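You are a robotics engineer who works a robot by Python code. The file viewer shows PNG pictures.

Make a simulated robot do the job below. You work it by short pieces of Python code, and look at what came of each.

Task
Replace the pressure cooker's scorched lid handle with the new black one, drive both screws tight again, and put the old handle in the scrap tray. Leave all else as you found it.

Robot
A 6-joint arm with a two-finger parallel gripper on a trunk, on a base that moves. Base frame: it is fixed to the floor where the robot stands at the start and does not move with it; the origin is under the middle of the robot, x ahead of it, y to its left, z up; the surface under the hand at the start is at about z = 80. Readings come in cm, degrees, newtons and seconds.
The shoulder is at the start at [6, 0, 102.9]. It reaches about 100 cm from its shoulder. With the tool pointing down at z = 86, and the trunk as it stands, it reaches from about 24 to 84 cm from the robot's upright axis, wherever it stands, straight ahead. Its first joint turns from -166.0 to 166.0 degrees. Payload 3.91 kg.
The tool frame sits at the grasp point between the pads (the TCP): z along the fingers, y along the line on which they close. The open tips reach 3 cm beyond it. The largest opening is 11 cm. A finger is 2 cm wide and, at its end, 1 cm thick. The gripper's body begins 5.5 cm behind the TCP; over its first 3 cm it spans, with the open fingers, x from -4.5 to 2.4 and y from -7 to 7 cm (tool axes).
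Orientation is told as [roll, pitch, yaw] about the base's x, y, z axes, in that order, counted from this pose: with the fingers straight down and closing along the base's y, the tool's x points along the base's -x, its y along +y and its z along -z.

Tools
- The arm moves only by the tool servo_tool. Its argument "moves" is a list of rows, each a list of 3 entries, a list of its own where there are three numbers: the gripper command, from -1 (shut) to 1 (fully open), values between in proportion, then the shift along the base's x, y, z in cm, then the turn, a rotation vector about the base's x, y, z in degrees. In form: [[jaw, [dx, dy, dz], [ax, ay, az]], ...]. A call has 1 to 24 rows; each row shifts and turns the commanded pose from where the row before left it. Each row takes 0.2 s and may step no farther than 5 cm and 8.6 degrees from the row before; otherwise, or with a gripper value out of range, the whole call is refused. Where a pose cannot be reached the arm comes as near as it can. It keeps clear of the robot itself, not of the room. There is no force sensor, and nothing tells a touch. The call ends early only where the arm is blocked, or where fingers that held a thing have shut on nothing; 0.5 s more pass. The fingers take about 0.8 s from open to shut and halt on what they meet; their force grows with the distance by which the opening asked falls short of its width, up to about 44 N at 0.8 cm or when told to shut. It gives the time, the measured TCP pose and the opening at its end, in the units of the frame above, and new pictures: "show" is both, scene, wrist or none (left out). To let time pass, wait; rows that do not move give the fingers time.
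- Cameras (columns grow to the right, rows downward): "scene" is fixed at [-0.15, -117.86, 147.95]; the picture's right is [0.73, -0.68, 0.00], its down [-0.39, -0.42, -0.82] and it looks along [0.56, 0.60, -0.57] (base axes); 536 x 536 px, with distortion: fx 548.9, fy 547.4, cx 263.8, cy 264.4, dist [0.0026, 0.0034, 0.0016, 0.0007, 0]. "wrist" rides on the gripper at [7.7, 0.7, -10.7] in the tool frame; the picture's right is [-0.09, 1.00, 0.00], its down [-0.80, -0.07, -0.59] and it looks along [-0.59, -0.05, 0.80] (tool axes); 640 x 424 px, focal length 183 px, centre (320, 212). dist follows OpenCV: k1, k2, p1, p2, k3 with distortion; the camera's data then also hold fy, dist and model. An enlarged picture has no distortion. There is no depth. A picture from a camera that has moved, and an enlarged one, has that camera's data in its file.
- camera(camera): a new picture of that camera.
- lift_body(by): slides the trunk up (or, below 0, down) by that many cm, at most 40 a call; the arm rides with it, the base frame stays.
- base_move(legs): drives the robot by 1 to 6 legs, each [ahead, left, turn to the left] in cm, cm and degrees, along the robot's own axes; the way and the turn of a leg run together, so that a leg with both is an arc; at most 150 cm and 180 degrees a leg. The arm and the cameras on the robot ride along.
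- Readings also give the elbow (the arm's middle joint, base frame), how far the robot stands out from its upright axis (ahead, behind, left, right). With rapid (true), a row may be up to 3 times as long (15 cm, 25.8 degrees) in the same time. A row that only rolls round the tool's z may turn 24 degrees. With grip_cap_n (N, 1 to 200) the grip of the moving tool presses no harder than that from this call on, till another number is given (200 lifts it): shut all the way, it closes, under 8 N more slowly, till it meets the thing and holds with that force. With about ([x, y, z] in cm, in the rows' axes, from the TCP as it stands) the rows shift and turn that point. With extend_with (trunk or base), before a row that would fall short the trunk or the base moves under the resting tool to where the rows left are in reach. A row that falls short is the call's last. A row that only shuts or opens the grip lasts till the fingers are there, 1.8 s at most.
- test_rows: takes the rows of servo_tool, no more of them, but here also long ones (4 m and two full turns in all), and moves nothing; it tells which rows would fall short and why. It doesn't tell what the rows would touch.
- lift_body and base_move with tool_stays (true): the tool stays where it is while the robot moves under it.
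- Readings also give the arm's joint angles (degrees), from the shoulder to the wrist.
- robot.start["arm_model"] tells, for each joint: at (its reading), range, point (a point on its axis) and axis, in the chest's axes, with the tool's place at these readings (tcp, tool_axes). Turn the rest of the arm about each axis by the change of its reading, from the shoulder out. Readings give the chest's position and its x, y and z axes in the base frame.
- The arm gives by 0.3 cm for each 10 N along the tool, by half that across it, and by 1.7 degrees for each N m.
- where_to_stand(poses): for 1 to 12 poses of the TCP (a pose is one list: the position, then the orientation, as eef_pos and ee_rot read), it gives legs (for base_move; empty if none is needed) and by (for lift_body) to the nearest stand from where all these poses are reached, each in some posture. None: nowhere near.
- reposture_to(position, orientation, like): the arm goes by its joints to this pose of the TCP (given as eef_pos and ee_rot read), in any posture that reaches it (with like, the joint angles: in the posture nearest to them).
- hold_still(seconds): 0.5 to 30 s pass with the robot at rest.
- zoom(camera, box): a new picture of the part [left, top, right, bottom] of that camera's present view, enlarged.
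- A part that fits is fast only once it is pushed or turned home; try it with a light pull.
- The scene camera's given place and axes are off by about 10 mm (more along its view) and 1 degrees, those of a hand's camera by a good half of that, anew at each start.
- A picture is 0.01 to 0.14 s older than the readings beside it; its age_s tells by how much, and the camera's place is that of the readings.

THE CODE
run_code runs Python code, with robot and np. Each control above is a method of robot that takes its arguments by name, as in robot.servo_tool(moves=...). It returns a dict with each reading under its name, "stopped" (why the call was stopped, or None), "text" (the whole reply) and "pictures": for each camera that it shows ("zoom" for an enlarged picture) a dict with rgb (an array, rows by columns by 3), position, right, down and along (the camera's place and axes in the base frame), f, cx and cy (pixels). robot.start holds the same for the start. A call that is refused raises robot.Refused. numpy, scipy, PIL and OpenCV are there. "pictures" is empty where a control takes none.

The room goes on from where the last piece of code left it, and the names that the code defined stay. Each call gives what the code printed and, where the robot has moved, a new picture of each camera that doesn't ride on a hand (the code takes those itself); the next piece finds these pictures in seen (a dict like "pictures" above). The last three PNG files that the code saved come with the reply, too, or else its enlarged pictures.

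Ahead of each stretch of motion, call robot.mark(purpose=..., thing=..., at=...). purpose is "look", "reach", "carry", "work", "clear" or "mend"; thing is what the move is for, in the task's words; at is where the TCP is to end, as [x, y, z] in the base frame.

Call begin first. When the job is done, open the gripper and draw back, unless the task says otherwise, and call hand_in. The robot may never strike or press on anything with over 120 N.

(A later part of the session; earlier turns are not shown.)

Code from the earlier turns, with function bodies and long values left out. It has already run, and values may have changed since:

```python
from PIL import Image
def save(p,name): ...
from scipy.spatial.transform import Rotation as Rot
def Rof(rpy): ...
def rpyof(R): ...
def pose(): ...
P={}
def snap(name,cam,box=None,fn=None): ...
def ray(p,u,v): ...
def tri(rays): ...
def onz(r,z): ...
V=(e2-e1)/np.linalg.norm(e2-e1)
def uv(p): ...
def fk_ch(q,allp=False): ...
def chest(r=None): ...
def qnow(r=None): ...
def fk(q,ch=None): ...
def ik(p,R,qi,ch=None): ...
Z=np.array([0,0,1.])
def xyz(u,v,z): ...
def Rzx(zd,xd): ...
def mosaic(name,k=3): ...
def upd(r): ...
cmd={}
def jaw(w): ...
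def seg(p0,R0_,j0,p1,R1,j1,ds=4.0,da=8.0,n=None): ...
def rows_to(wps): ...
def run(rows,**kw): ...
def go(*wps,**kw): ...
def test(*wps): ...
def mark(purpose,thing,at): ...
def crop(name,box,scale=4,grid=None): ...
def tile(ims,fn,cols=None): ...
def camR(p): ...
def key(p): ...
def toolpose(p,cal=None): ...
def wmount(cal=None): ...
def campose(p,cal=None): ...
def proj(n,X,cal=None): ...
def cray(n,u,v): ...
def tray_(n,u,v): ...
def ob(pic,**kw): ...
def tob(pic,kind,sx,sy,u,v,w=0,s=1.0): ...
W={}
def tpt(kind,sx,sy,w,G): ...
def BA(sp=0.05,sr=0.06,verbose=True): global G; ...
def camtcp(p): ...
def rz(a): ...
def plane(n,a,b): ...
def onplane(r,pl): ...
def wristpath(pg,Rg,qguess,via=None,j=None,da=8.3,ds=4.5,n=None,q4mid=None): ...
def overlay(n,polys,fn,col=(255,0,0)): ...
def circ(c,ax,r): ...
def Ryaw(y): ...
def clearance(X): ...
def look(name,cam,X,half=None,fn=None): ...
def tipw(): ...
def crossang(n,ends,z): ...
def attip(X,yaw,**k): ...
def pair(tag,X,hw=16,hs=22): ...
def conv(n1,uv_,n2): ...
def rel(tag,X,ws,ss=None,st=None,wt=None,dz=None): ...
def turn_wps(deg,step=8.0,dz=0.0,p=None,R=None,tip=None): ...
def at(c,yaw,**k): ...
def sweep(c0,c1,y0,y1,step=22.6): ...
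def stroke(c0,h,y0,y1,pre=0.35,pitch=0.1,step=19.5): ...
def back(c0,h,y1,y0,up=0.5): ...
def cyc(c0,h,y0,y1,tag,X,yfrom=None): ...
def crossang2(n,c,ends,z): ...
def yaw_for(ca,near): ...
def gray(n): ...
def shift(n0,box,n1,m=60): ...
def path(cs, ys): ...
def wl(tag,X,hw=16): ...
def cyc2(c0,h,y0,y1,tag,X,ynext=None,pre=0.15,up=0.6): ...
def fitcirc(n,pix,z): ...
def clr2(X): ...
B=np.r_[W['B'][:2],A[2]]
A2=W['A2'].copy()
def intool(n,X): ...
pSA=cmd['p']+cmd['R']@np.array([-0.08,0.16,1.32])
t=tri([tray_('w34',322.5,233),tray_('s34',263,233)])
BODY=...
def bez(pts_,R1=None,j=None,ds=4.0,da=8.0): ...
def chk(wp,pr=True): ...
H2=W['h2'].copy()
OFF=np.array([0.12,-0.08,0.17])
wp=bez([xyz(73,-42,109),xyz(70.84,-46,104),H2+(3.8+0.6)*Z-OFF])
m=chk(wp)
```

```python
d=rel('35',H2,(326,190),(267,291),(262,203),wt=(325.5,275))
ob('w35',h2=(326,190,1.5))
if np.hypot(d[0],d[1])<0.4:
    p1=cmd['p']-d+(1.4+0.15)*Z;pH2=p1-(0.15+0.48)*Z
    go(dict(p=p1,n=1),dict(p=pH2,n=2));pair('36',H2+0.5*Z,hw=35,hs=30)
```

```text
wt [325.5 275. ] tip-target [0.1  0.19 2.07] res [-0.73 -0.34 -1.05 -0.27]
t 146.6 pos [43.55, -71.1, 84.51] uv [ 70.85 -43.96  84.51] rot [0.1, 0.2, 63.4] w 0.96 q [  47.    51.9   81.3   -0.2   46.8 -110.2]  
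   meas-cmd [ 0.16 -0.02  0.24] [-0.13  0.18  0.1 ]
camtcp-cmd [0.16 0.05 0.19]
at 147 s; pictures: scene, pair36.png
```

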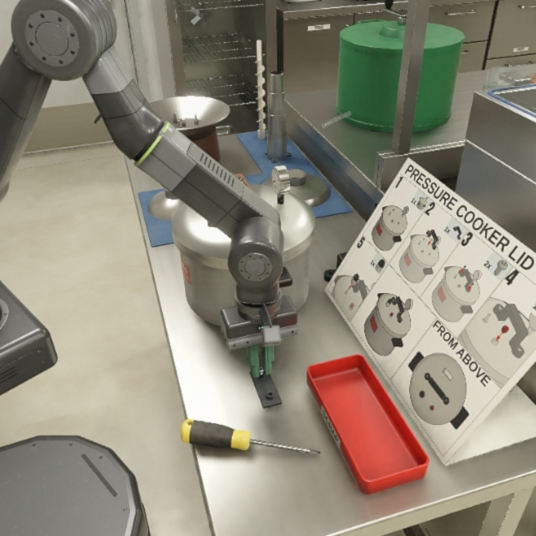

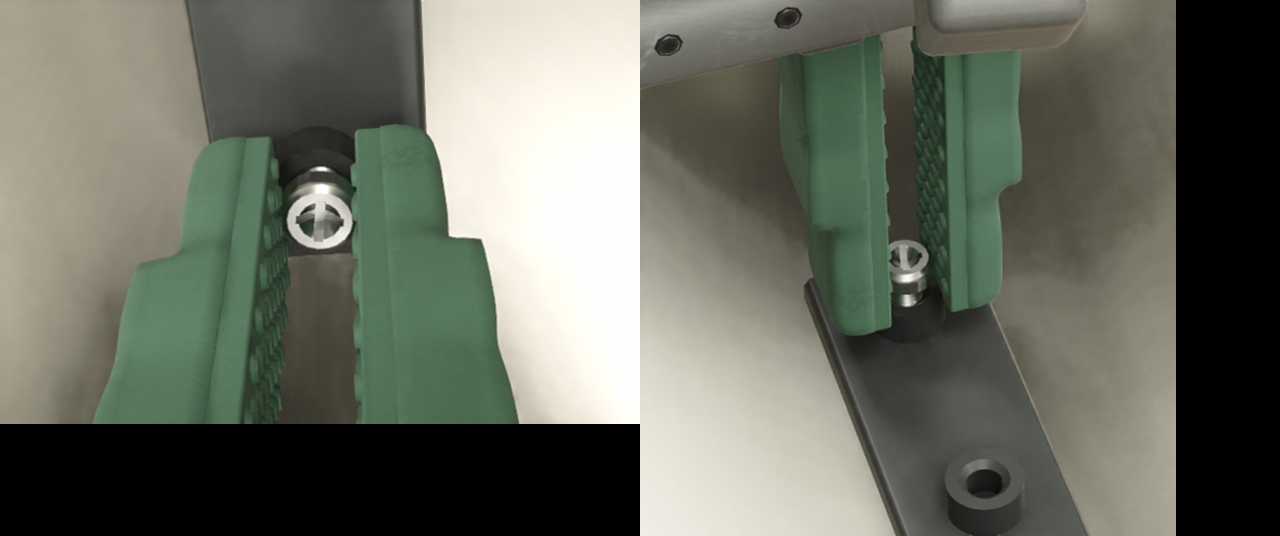

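```python
mark('clear','near screw',pH2+3*Z)
go(dict(j=jaw(2.6)),dict(p=pH2+3*Z,n=1))
pair('37',H2+0.5*Z,hw=35,hs=30)
B2=np.r_[B[:2],A2[2]]
def chain(*segs):
    sv=dict(cmd);out=[]
    for s in segs:
        w=s() if callable(s) else [s]
        for x in w:
            x.setdefault('p',cmd['p']);x.setdefault('R',cmd['R']);cmd['p']=np.array(x['p']);cmd['R']=x['R']
        out+=w
    cmd.update(sv);return out
wp=chain(dict(p=pH2+7.5*Z-0.3*V,n=1),lambda:bez([xyz(70.5,-45,113),xyz(73,-36,114),xyz(74.83,-13.5,113),np.r_[B[:2],108]-OFF],R1=-180,ds=4.5,da=15),dict(p=np.r_[B[:2],104.7]-OFF,n=2))
m=chk(wp)
```

```text
t 148.1 pos [43.4, -71.06, 87.64] uv [ 70.7  -43.99  87.64] rot [0.2, 0.2, 63.4] w 2.59 q [  47.1   48.7   80.9   -0.2   50.4 -110.3]  
   meas-cmd [0.01 0.02 0.37] [-0.09  0.27  0.1 ]
camtcp-cmd [0.05 0.08 0.26]
[ 70.7  -44.31  91.77] [-0.  -0.  63.3] 2.9
[ 70.69 -44.31  95.58] [-0.  -0.  48.3] 5.0
[ 70.77 -43.96  99.36] [-0.  -0.  33.3] 4.4
[ 70.97 -43.06 103.04] [-0.  -0.  18.3] 5.8
[ 71.3  -41.34 106.4 ] [-0.  -0.   3.3] 7.7
[ 71.76 -38.68 109.06] [ -0.   -0.  -11.7] 8.5
[ 72.29 -35.35 110.79] [ -0.   -0.  -26.7] 8.1
[ 72.81 -31.71 111.74] [ -0.   -0.  -41.7] 5.6
[ 73.29 -27.97 112.11] [ -0.   -0.  -56.7] 4.1
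[ 73.74 -24.19 112.04] [ -0.   -0.  -71.7] 3.1
[ 74.15 -20.45 111.55] [ -0.   -0.  -86.7] 2.6
[ 74.51 -16.82 110.49] [  -0.    -0.  -101.7] 1.6
[ 74.69 -14.53 107.83] [  -0.    -0.  -116.7] 1.1
[ 74.69 -14.53 104.53] [  -0.    -0.  -116.7] 0.0
at 148 s; pictures: scene, pair37.png
```

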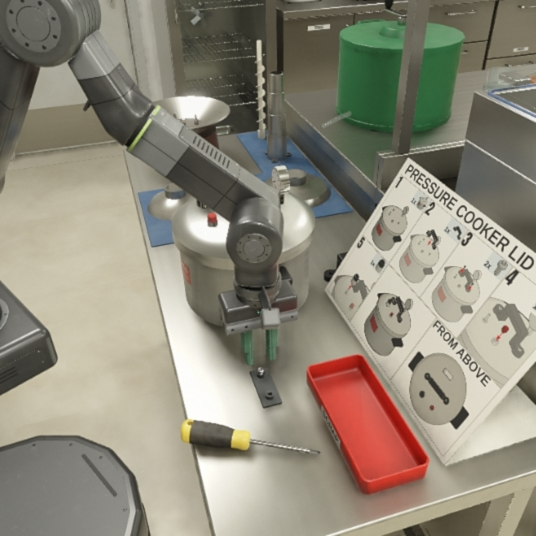

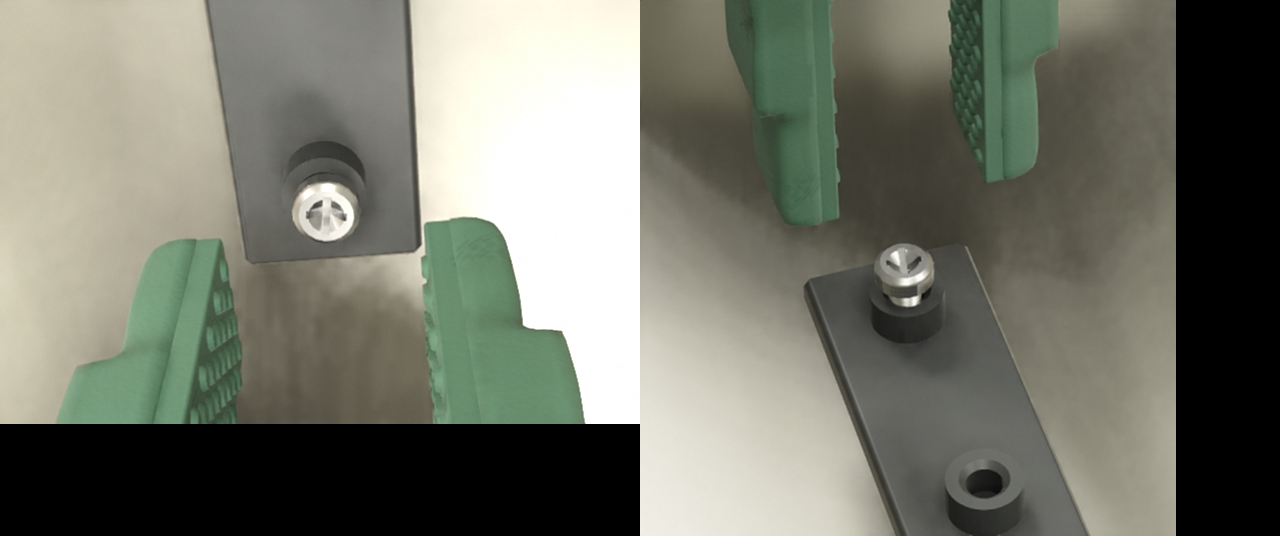

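```python
ob('w37',SA=(326.5,215,1.5));ob('s37',SA=(263.5,261.5,1.5))
mark('reach','far screw',np.r_[B[:2],103.4])
go(*wp,rapid=True)
pair('38',B2+0.3*Z,hw=35,hs=30)
p=mosaic('m38');save(p,'m38.png')
```

```text
t 151.5 pos [60.4, -46.75, 104.6] uv [ 74.96 -14.64 104.6 ] rot [-0.1, 0.0, -116.7] w 2.59 q [ 14.6  33.4  75.3   0.   71.3 102.3]  
   meas-cmd [ 0.19 -0.22  0.07] [0.04 0.09 0.  ]
camtcp-cmd [ 0.24 -0.03  0.02]
at 151 s; pictures: scene, pair38.png, m38.png
```

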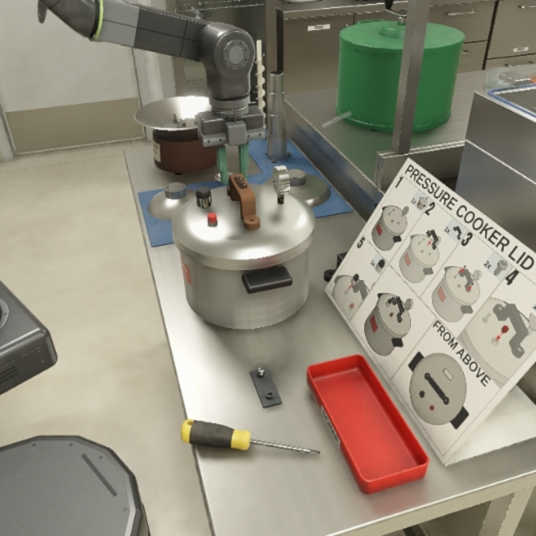

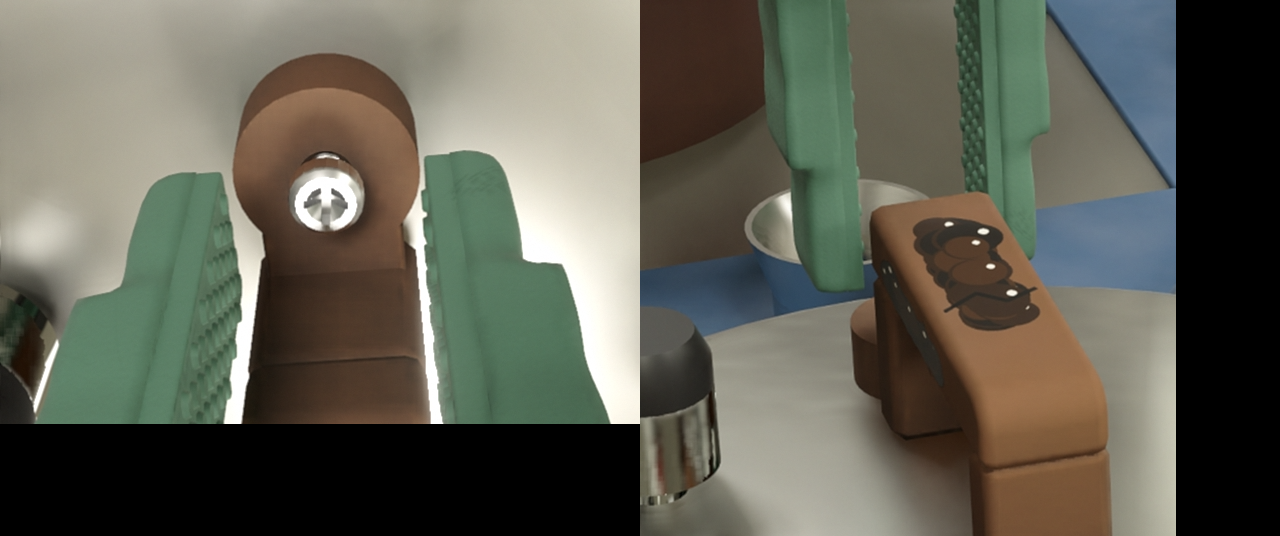

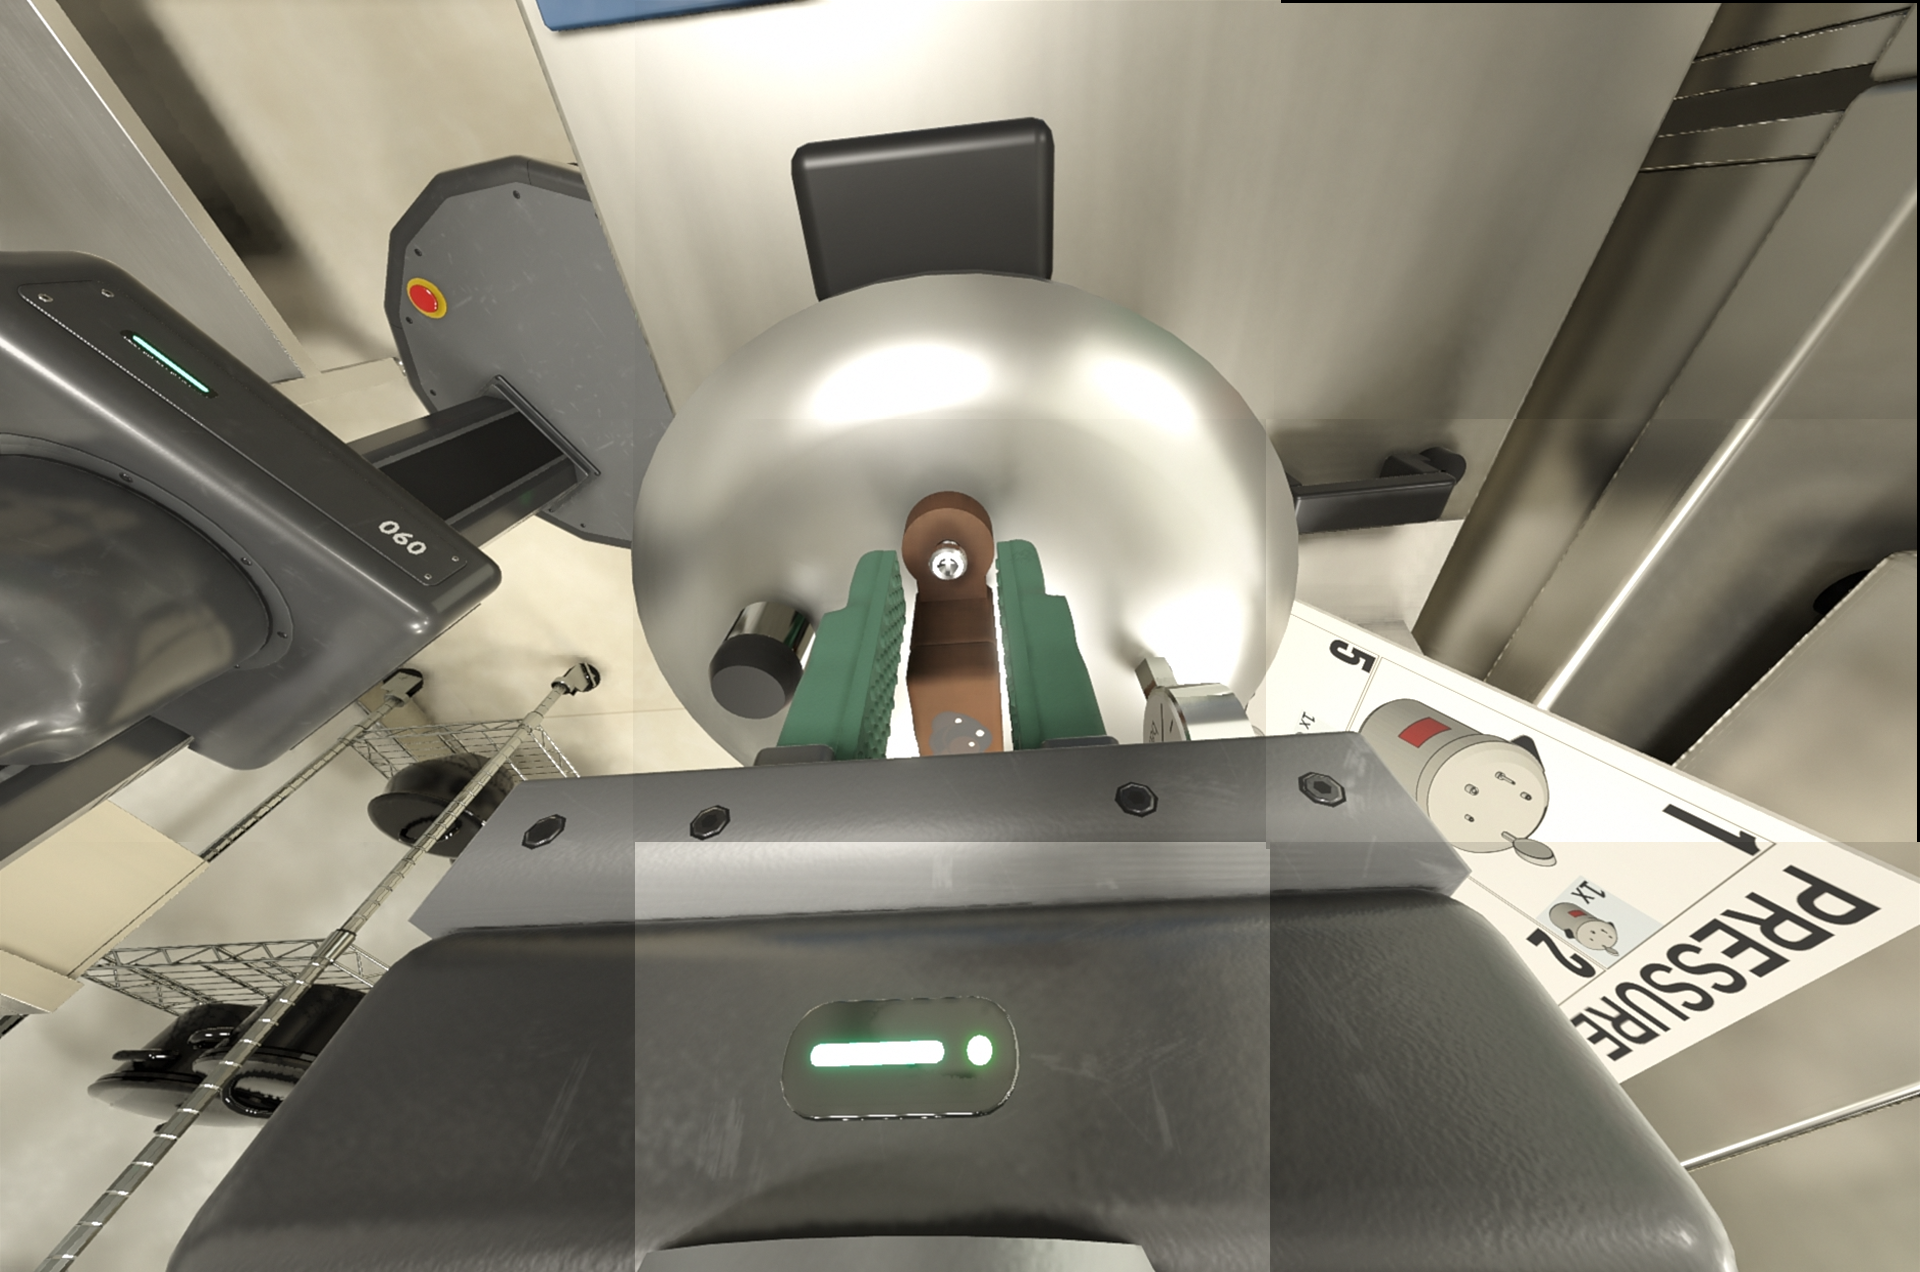

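```python
ob('w38',B2=(326.5,204,1.5));tob('s38','f',-1,-1,223,288,w=2.6,s=2);ob('m38',mat1=(549,29,2))
snap('w38n','wrist',[415,132,505,192])
BA(sp=0.1,sr=0.08,verbose=False);print(W['B2'],W['HA'],W['SA'])
X=onz(cray('w38',326.5,204),W['A2'][2]);tt=intool('w38',X);print(X,tt,toolpose(P['w38'])[0]-cmd['p'])
pSB=cmd['p']+cmd['R']@(tt-[0,0,2.28])
go(dict(p=pSB,n=2),dict(j=-1),grip_cap_n=18)
pair('39',B2+0.3*Z,hw=35,hs=30)
mark('carry','far screw',W['h1']+3.3*Z)
go(dict(p=pSB+0.7*Z,n=2))
pair('40',B2+0.3*Z,hw=35,hs=30)
```

```text
rms 0.512641250814383 w [-0.01  0.25  0.34 -0.09  0.05 -0.01] +- [0.03 0.02 0.08 0.05 0.07 0.09] 
s [ 1.25 -0.52 -0.1   0.74  1.15 -0.64] +- [0.14 0.14 0.18 0.09 0.08 0.08] 
G [ 2.33  2.53  4.6  -6.48  0.95  0.1   2.96]
big ('w29h', 'red', 452, 360, 1.0) [0.54 2.32]
big ('m1', 'f', -1, -1, 11, 763, 615, 1.5) [1.04 2.55]
[ 60.38 -46.61 101.21] [ 54.56 -57.95 100.36] [ 43.53 -70.98  81.95]
[ 60.37 -46.64 101.15] [ 0.04 -0.04  3.5 ] [ 0.18 -0.17  0.12]
t 153.8 pos [60.34, -46.62, 103.42] uv [ 74.85 -14.55 103.42] rot [-0.1, -0.1, -116.7] w 0.98 q [ 14.4  34.1  76.5  -0.1  69.5 102.5]  
   meas-cmd [ 0.15 -0.14  0.11] [-0.04  0.13 -0.  ]
camtcp-cmd [ 0.14 -0.02  0.03]
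t 154.7 pos [60.2, -46.49, 104.17] uv [ 74.67 -14.49 104.17] rot [-0.1, -0.2, -116.7] w 0.98 q [ 14.4  33.6  76.   -0.1  70.4 102.5]  
   meas-cmd [ 0.01 -0.01  0.16] [-0.13  0.18 -0.  ]
camtcp-cmd [0.1  0.04 0.08]
at 155 s; pictures: scene, w38n.png, pair39.png, pair40.png
```

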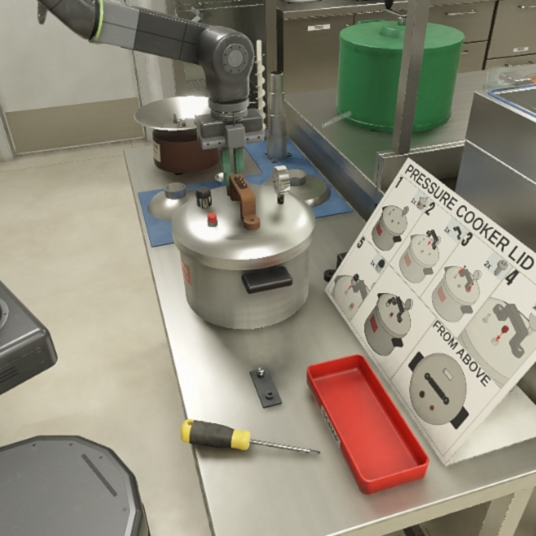

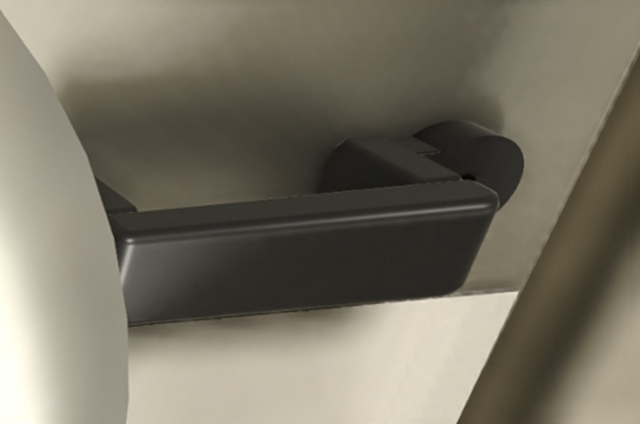

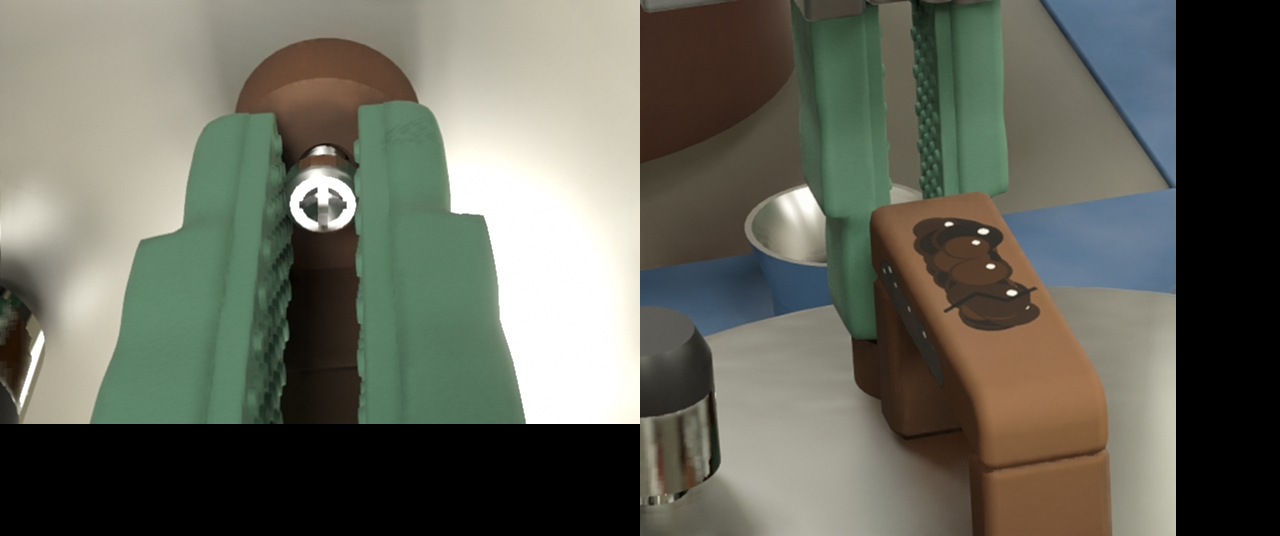

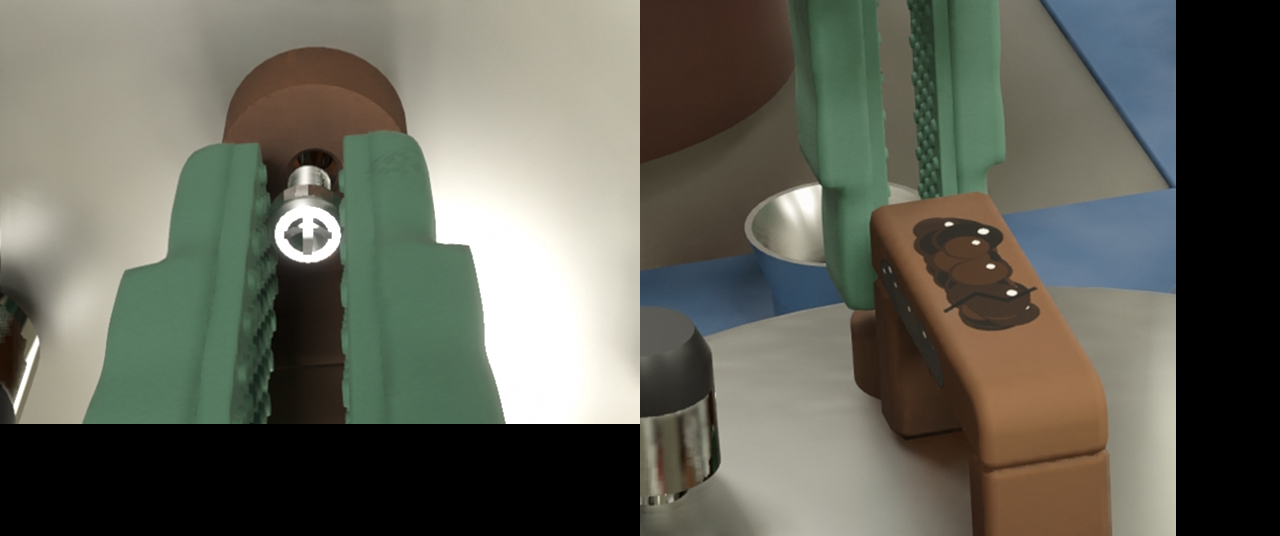

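```python
H1=W['h1'].copy();H2=W['h2'].copy();OFF=np.array([0.19,0.06,0.2])
wp=chain(dict(p=pSB+4.5*Z,n=1),lambda:bez([xyz(74.8,-14,113),xyz(72,-46,114),xyz(70.8,-50,106),H1+(3.6+0.7)*Z-OFF],R1=42,ds=4.6))
m=chk(wp)
if min(m[1:])>1.2:
    go(*wp);pair('41',H1+0.5*Z,hw=35,hs=30)
```

```text
[ 74.66 -14.48 107.81] [  -0.    -0.  -116.7] 1.1
[ 74.4  -17.84 110.3 ] [  -0.    -0.  -113.2] 1.4
[ 74.01 -22.23 111.09] [  -0.    -0.  -109.7] 2.2
[ 73.58 -26.68 111.26] [  -0.    -0.  -106.2] 2.6
[ 73.14 -31.12 110.95] [  -0.    -0.  -102.7] 5.1
[ 72.67 -35.49 110.09] [ -0.   -0.  -99.2] 7.8
[ 72.2  -39.66 108.56] [ -0.   -0.  -95.7] 8.6
[ 71.74 -43.39 106.15] [ -0.   -0.  -92.2] 8.9
[ 71.33 -46.26 102.76] [ -0.   -0.  -88.7] 8.0
[ 71.03 -47.99  98.65] [ -0.   -0.  -85.2] 8.1
[ 70.83 -48.77  94.25] [ -0.   -0.  -81.7] 7.2
[ 70.73 -48.95  89.78] [ -0.   -0.  -78.2] 5.3
[ 70.68 -48.79  85.31] [ -0.   -0.  -74.7] 1.3
t 158.3 pos [41.4, -75.61, 85.7] uv [ 70.95 -48.95  85.7 ] rot [0.0, 0.1, -74.4] w 0.98 q [51.8 52.9 76.1  0.1 50.9 22.7]  
   meas-cmd [ 0.17 -0.27  0.39] [0.1  0.03 0.3 ]
camtcp-cmd [ 0.16 -0.22  0.3 ]
at 158 s; pictures: scene, pair41.png
```

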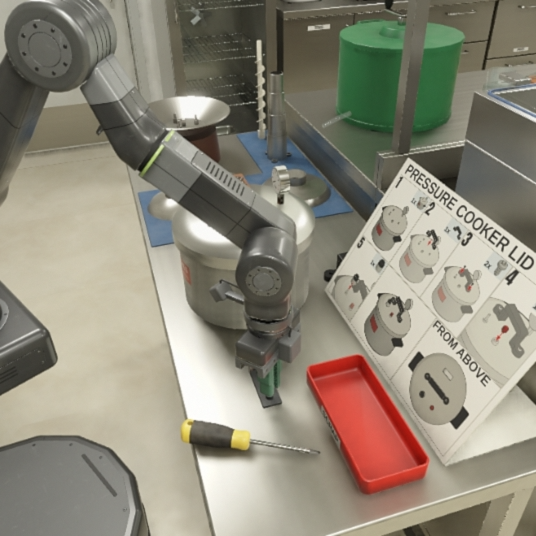

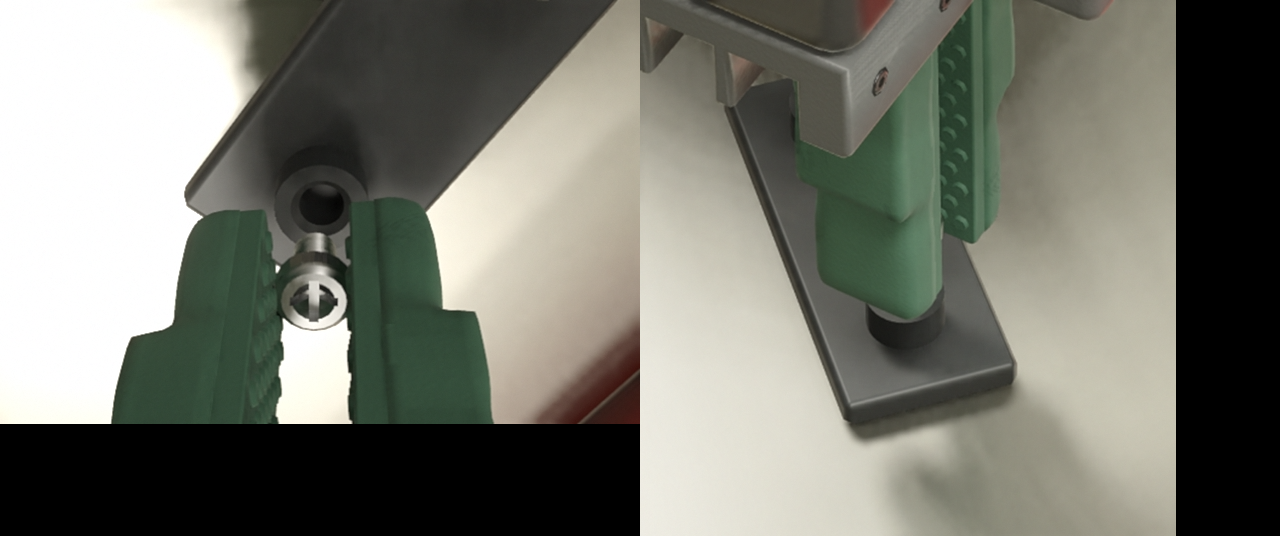

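```python
ob('w41',h1=(321.5,206,1.5));tob('s41','f',-1,1,334,242,w=0.98,s=2);tob('s41','b2',-1,-1,240,81,s=1.5)
BA(sp=0.1,sr=0.08,verbose=False);H1=W['h1'].copy()
hb=onz(tray_('w41',314,302),2.25);th=intool('w41',H1);print(hb,th,toolpose(P['w41'])[0]-cmd['p'])
e=th-(hb+[0,0,1.4]);print(e)
if np.hypot(e[0],e[1])<0.5:
    p1=cmd['p']+cmd['R']@e+0.2*Z;pH1=p1-(0.2+0.55)*Z
    go(dict(p=p1,n=1));pair('42',H1+0.5*Z,hw=35,hs=30)
```

```text
rms 0.5097690542398735 w [-0.01  0.24  0.35 -0.09  0.05 -0.03] +- [0.03 0.02 0.08 0.04 0.07 0.09] 
s [ 1.3  -0.55 -0.08  0.73  1.17 -0.61] +- [0.13 0.13 0.17 0.09 0.07 0.08] 
G [ 2.32  2.53  4.6  -6.46  0.95  0.1   2.96]
big ('w29h', 'red', 452, 360, 1.0) [0.57 2.34]
big ('m1', 'f', -1, -1, 11, 763, 615, 1.5) [0.97 2.49]
[-0.11  0.01  2.25] [0.2  0.12 4.42] [ 0.13 -0.19  0.33]
[0.32 0.12 0.77]
t 158.9 pos [41.58, -75.02, 84.9] uv [ 70.85 -48.35  84.9 ] rot [0.0, 0.1, -74.4] w 0.98 q [51.5 53.3 76.9  0.1 49.7 23.1]  
   meas-cmd [ 0.32 -0.02  0.16] [0.1  0.03 0.3 ]
camtcp-cmd [0.17 0.04 0.22]
at 159 s; pictures: scene, pair42.png
```

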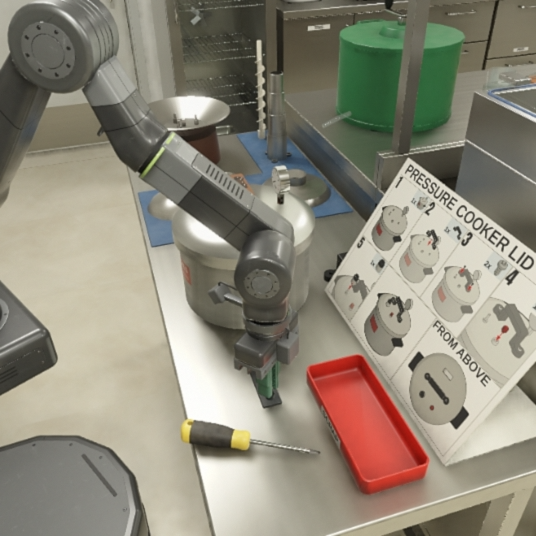

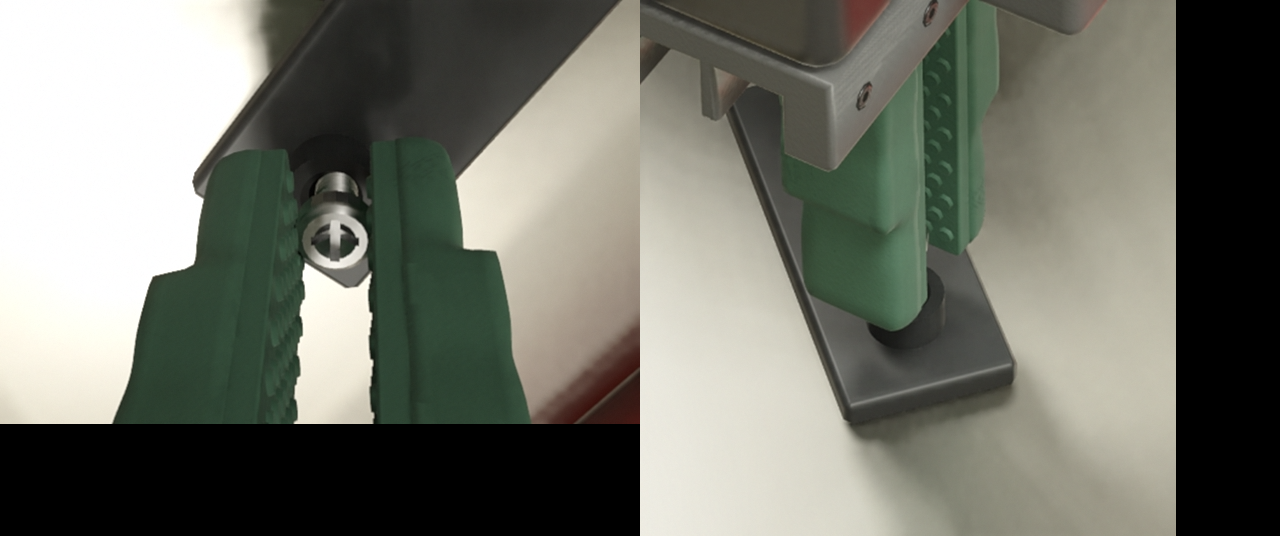

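```python
def gam(n,g=0.5): return Image.fromarray((255*(np.asarray(P[n]['rgb'])/255.)**g).astype(np.uint8))
ob('w41',pc=(186,204,2));ob('w42',pc=(194.5,192,2));ob('s42',pc=(208,406,3));tob('s42','b2',-1,-1,224,96,s=1.5);tob('s42','f',-1,1,319,254,w=0.98,s=2)
BA(sp=0.1,sr=0.08,verbose=False);H1=W['h1'].copy()
e=intool('w42',H1)-(hb+[0,0,1.4]);print(e)
p2=cmd['p']+cmd['R']@np.array([e[0],e[1],0]);pH1=p2-(e[2]+0.52)*Z
if np.hypot(e[0],e[1])<0.3:
    go(dict(p=p2,n=1),dict(p=pH1,n=2));pair('43',H1+0.5*Z,hw=35,hs=30)
    tile([gam('w42'),gam('w43')],'a.png')
```

```text
rms 0.50598025837364 w [-0.01  0.24  0.35 -0.09  0.06 -0.04] +- [0.03 0.02 0.08 0.04 0.07 0.09] 
s [ 1.33 -0.55 -0.09  0.73  1.17 -0.59] +- [0.12 0.13 0.17 0.08 0.07 0.08] 
G [ 2.32  2.53  4.6  -6.45  0.95  0.1   2.97]
big ('w29h', 'red', 452, 360, 1.0) [0.53 2.34]
big ('m1', 'f', -1, -1, 11, 763, 615, 1.5) [0.98 2.53]
[-0.12 -0.09  0.03]
t 159.8 pos [41.28, -75.21, 84.4] uv [ 70.67 -48.65  84.4 ] rot [0.0, 0.2, -74.4] w 0.98 q [51.7 53.9 76.8  0.2 49.3 22.8]  
   meas-cmd [ 0.08 -0.07  0.22] [0.19 0.05 0.3 ]
camtcp-cmd [ 0.07 -0.06  0.09]
at 160 s; pictures: scene, pair43.png, a.png
```

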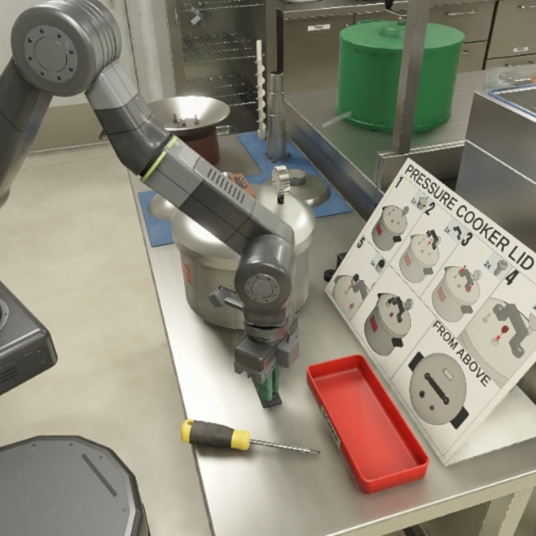

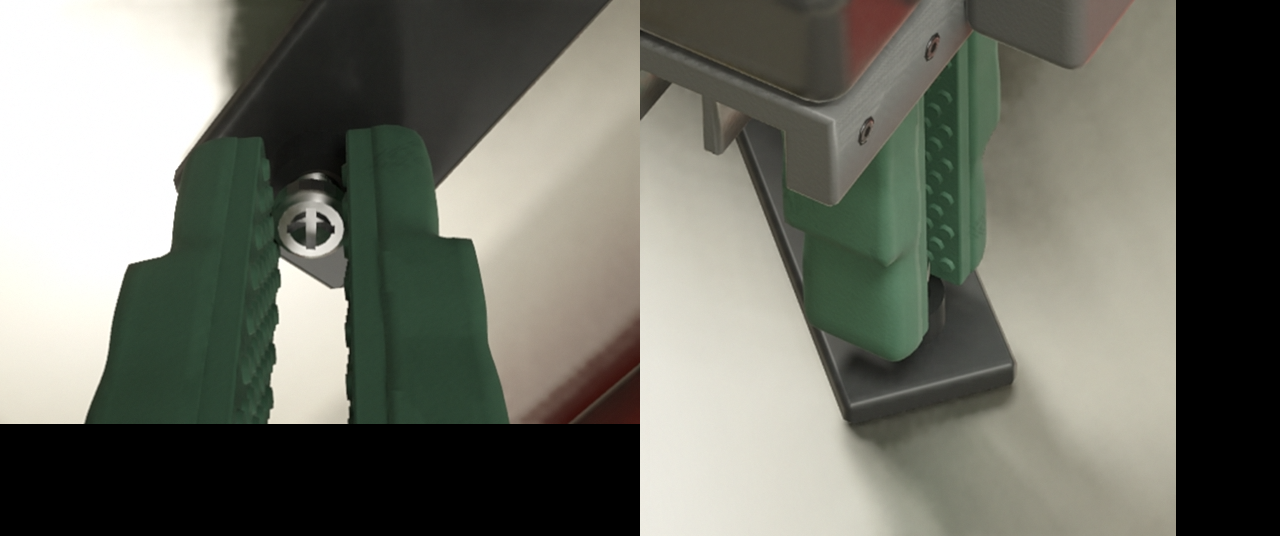

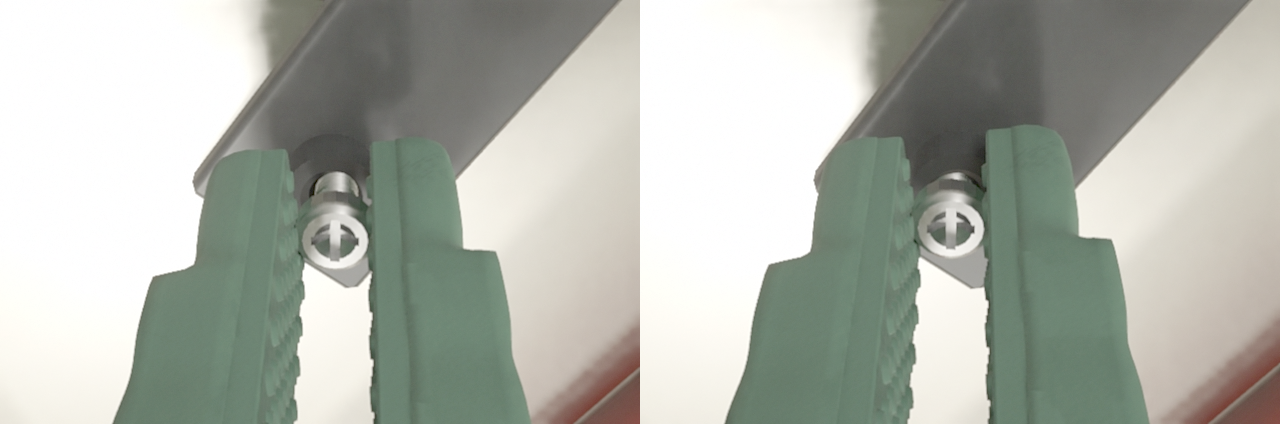

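```python
mark('clear','far screw',pH1+3*Z)
go(dict(j=jaw(2.6)),dict(p=pH1+3*Z,n=1))
pair('44',H1+0.5*Z,hw=35,hs=30)
A=W['A'].copy();B=np.r_[W['B'][:2],A[2]];C=(A+B)/2;print(uv(A),uv(B),np.degrees(np.arctan2(*(B-A)[1::-1])))
OFF=np.array([0.16,-0.08,0.12]);BODY=BODY[:-1]
wp=chain(dict(p=pH1+7.5*Z,n=1),lambda:bez([xyz(70.8,-48,113),xyz(74,-30,113),np.r_[C[:2],112],np.r_[C[:2],108]-OFF],R1=Ryaw(-116.7),ds=4.7,j=jaw(4.6)))
m=chk(wp)
```

```text
t 160.9 pos [41.2, -75.18, 87.46] uv [ 70.58 -48.66  87.46] rot [0.0, 0.2, -74.4] w 2.59 q [51.8 50.9 76.4  0.1 52.7 22.7]  
   meas-cmd [-0.   -0.04  0.28] [0.19 0.05 0.3 ]
camtcp-cmd [-0.06 -0.1   0.26]
[ 74.88 -27.1  100.64] [ 74.84 -14.56 100.64] 63.49435843999194
[ 70.56 -48.62  91.68] [ -0.   -0.  -74.7] 5.3
[ 70.67 -48.14  96.23] [ -0.    -0.   -79.37] 8.1
[ 70.93 -46.83 100.61] [ -0.    -0.   -84.03] 7.4
[ 71.34 -44.52 104.53] [ -0.   -0.  -88.7] 8.0
[ 71.91 -41.25 107.67] [ -0.    -0.   -93.37] 8.7
[ 72.55 -37.28 109.84] [ -0.    -0.   -98.03] 8.9
[ 73.22 -32.92 111.08] [  -0.    -0.  -102.7] 6.7
[ 73.87 -28.41 111.44] [  -0.     -0.   -107.37] 3.8
[ 74.44 -23.92 110.81] [  -0.     -0.   -112.03] 2.8
[ 74.68 -20.83 107.88] [   0.     0.  -116.7] 0.5
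at 161 s; pictures: scene, pair44.png
```

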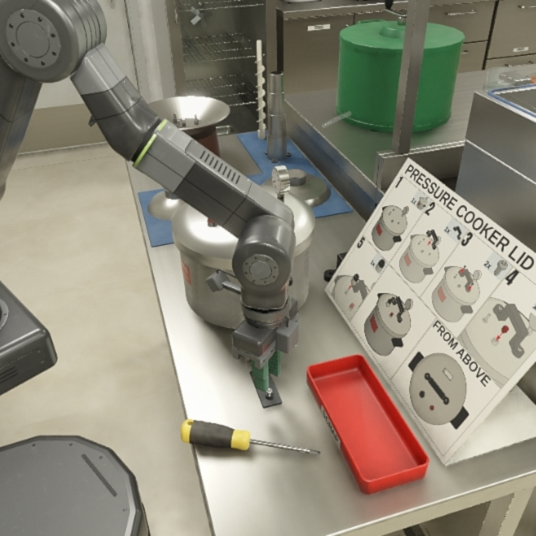

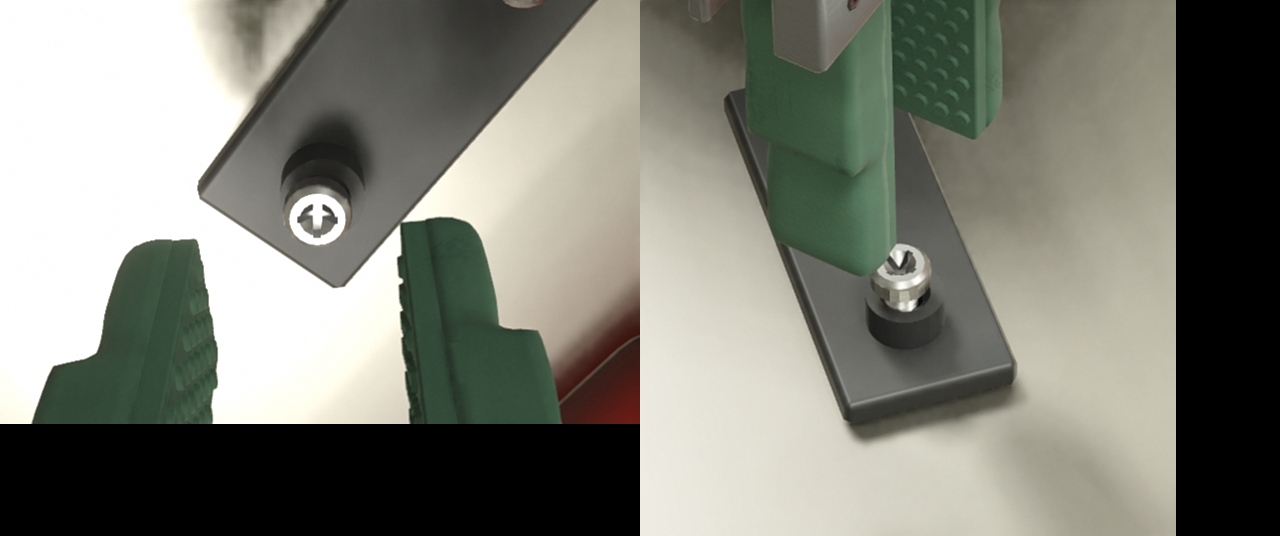

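```python
ob('w44',SB=(317.5,219,1.5));ob('s44',SB=(260,264,2))
pOH=np.r_[C[:2],105.0]-OFF
mark('reach','old handle',pOH)
go(*wp,dict(p=pOH,n=2))
look('w45','wrist',np.r_[C[:2],102.5],75)
go(dict(j=-1),grip_cap_n=30)
look('w45g','wrist',np.r_[C[:2],102.5],75)
PARK=xyz(67,-66.5,86.0)
mark('carry','old handle',PARK)
go(dict(p=pOH+1.2*Z,n=2),dict(p=pOH+3.2*Z,n=1))
pair('46',np.r_[C[:2],102.5],hw=75,hs=50)
```

```text
t 163.9 pos [57.62, -52.18, 105.21] uv [ 74.92 -20.74 105.21] rot [-0.1, 0.2, -116.7] w 4.58 q [21.5 32.9 75.3  0.2 71.8 95.3]  
   meas-cmd [ 0.26 -0.02  0.33] [ 0.22 -0.    0.  ]
t 165.0 pos [57.59, -52.19, 105.14] uv [ 74.9  -20.76 105.14] rot [0.0, 0.1, -116.7] w 2.52 q [21.3 32.9 75.5  0.1 71.5 95.5]  
   meas-cmd [ 0.23 -0.03  0.26] [ 0.09 -0.04  0.  ]
t 166.1 pos [57.57, -52.26, 108.3] uv [ 74.91 -20.83 108.3 ] rot [0.0, 0.1, -116.7] w 2.51 q [21.5 31.1 72.7  0.1 76.1 95.4]  
   meas-cmd [ 0.21 -0.1   0.22] [ 0.09 -0.04  0.  ]
camtcp-cmd [0.21 0.02 0.18]
at 166 s; pictures: scene, w45.png, w45g.png, pair46.png
```

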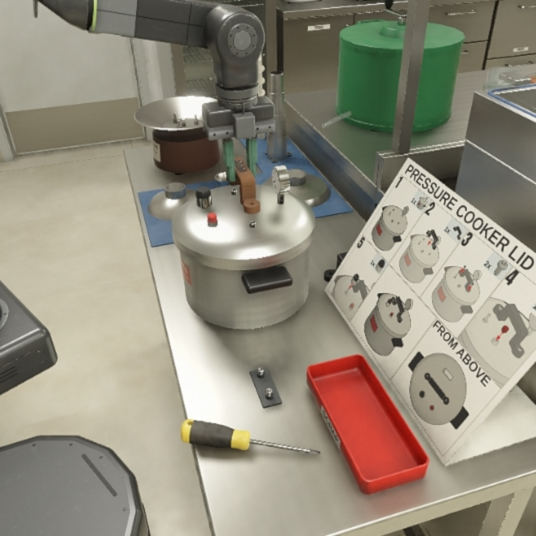

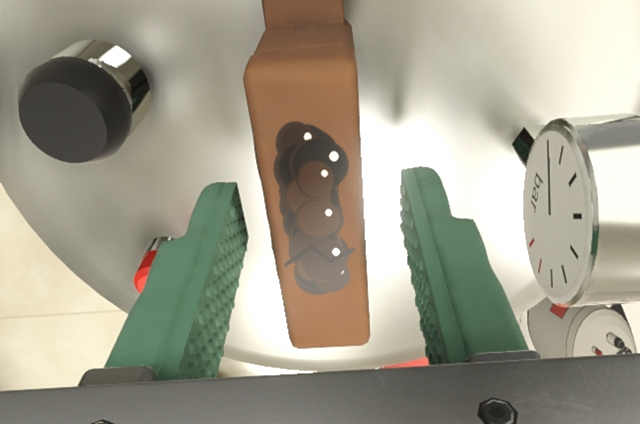

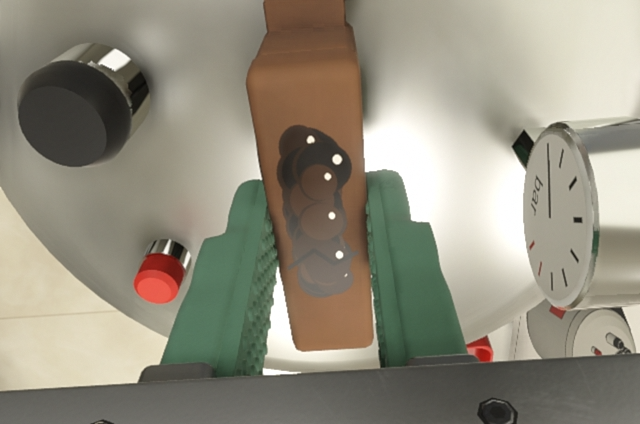

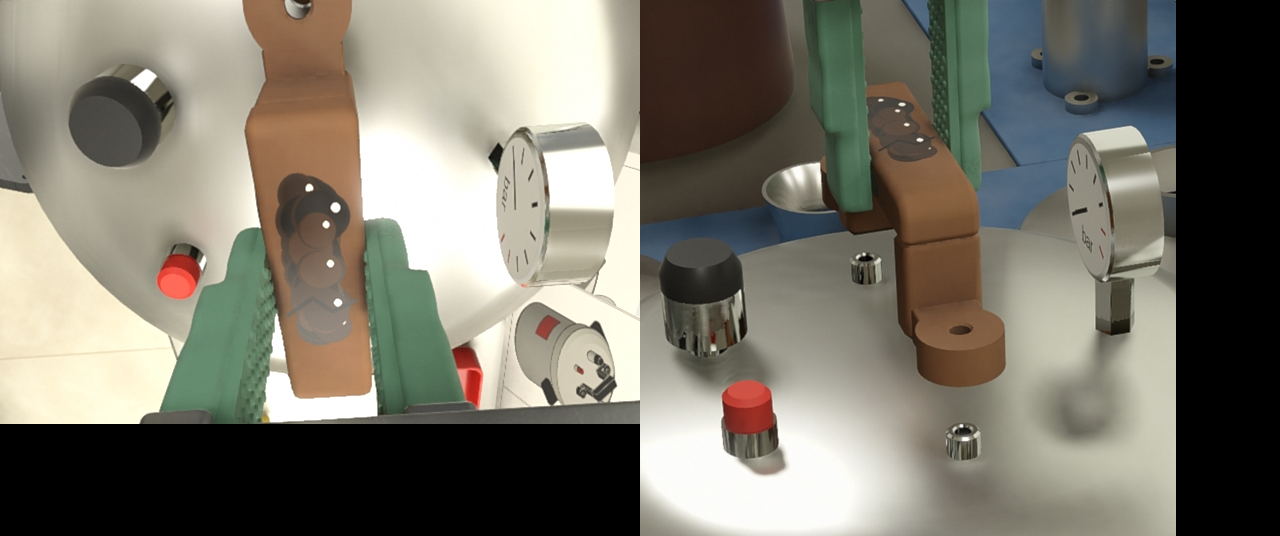

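```python
look('w46B','wrist',np.r_[B[:2],101.5],35);look('s46A','scene',np.r_[A[:2],99.7],22);look('s46B','scene',np.r_[B[:2],99.7],22)
OFF=np.array([0.12,-0.15,0.3])
HND=np.array([[x,y,6.05] for x in(-7.7,0,7.7) for y in(-1.4,1.4)]);B0=BODY.copy();BODY=np.r_[B0,HND]
def clearance(X):
    u,v,z=uv(X);r=np.hypot(u-74.86,v+20.83)
    c=[np.hypot(max(r-13,0),max(z-98,0)),np.hypot(max(r-8,0),max(z-101,0)),np.linalg.norm([max(abs(u-74.9)-4.2,0),max(abs(v+20.83)-16.5,0),max(z-95,0)])]
    if HANDLE_ON:c.append(np.linalg.norm([max(abs(u-74.9)-1.3,0),max(abs(v+20.83)-4.5,0),max(z-104.2,0)]))
    if u>57:c.append(z-80.0)
    return min(c)
HANDLE_ON=False
wp=bez([xyz(74,-45,110),xyz(67,-66.5,108),PARK+1.5*Z-OFF],R1=90,ds=4.7);m=chk(wp)
if min(m)>0.9:
    go(*wp,dict(p=PARK+0.45*Z-OFF,n=1));pair('47',PARK-4*Z,hw=110,hs=75)
tile(['w46B','s46A','s46B'],'a.png')
```

```text
[ 74.48 -25.28 108.39] [   0.      0.   -109.78] 1.3
[ 74.15 -29.73 108.59] [   0.      0.   -102.85] 1.5
[ 73.7  -34.18 108.65] [  0.     0.   -95.93] 1.6
[ 73.13 -38.6  108.53] [ -0.     0.   -89.01] 3.4
[ 72.45 -43.01 108.19] [ -0.     0.   -82.08] 5.1
[ 71.67 -47.36 107.55] [ -0.     0.   -75.16] 7.9
[ 70.8  -51.61 106.51] [ -0.     0.   -68.24] 10.9
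[ 69.88 -55.7  104.96] [ -0.     0.   -61.32] 14.9
[ 68.94 -59.44 102.73] [ -0.     0.   -54.39] 16.7
[ 68.07 -62.59  99.69] [ -0.     0.   -47.47] 13.6
[ 67.39 -64.83  95.91] [ -0.     0.   -40.55] 9.9
[ 66.98 -66.07  91.64] [ -0.     0.   -33.62] 5.6
[ 66.83 -66.42  87.2 ] [ -0.    0.  -26.7] 1.2
t 169.3 pos [30.0, -89.48, 86.41] uv [ 67.   -66.47  86.41] rot [0.1, 0.1, -26.6] w 2.51 q [ 67.9  60.4  57.9   0.1  61.6 -41.3]  
   meas-cmd [ 0.13 -0.12  0.26] [0.13 0.04 0.1 ]
camtcp-cmd [ 0.09 -0.05  0.13]
at 169 s; pictures: scene, s46B.png, pair47.png, a.png
```

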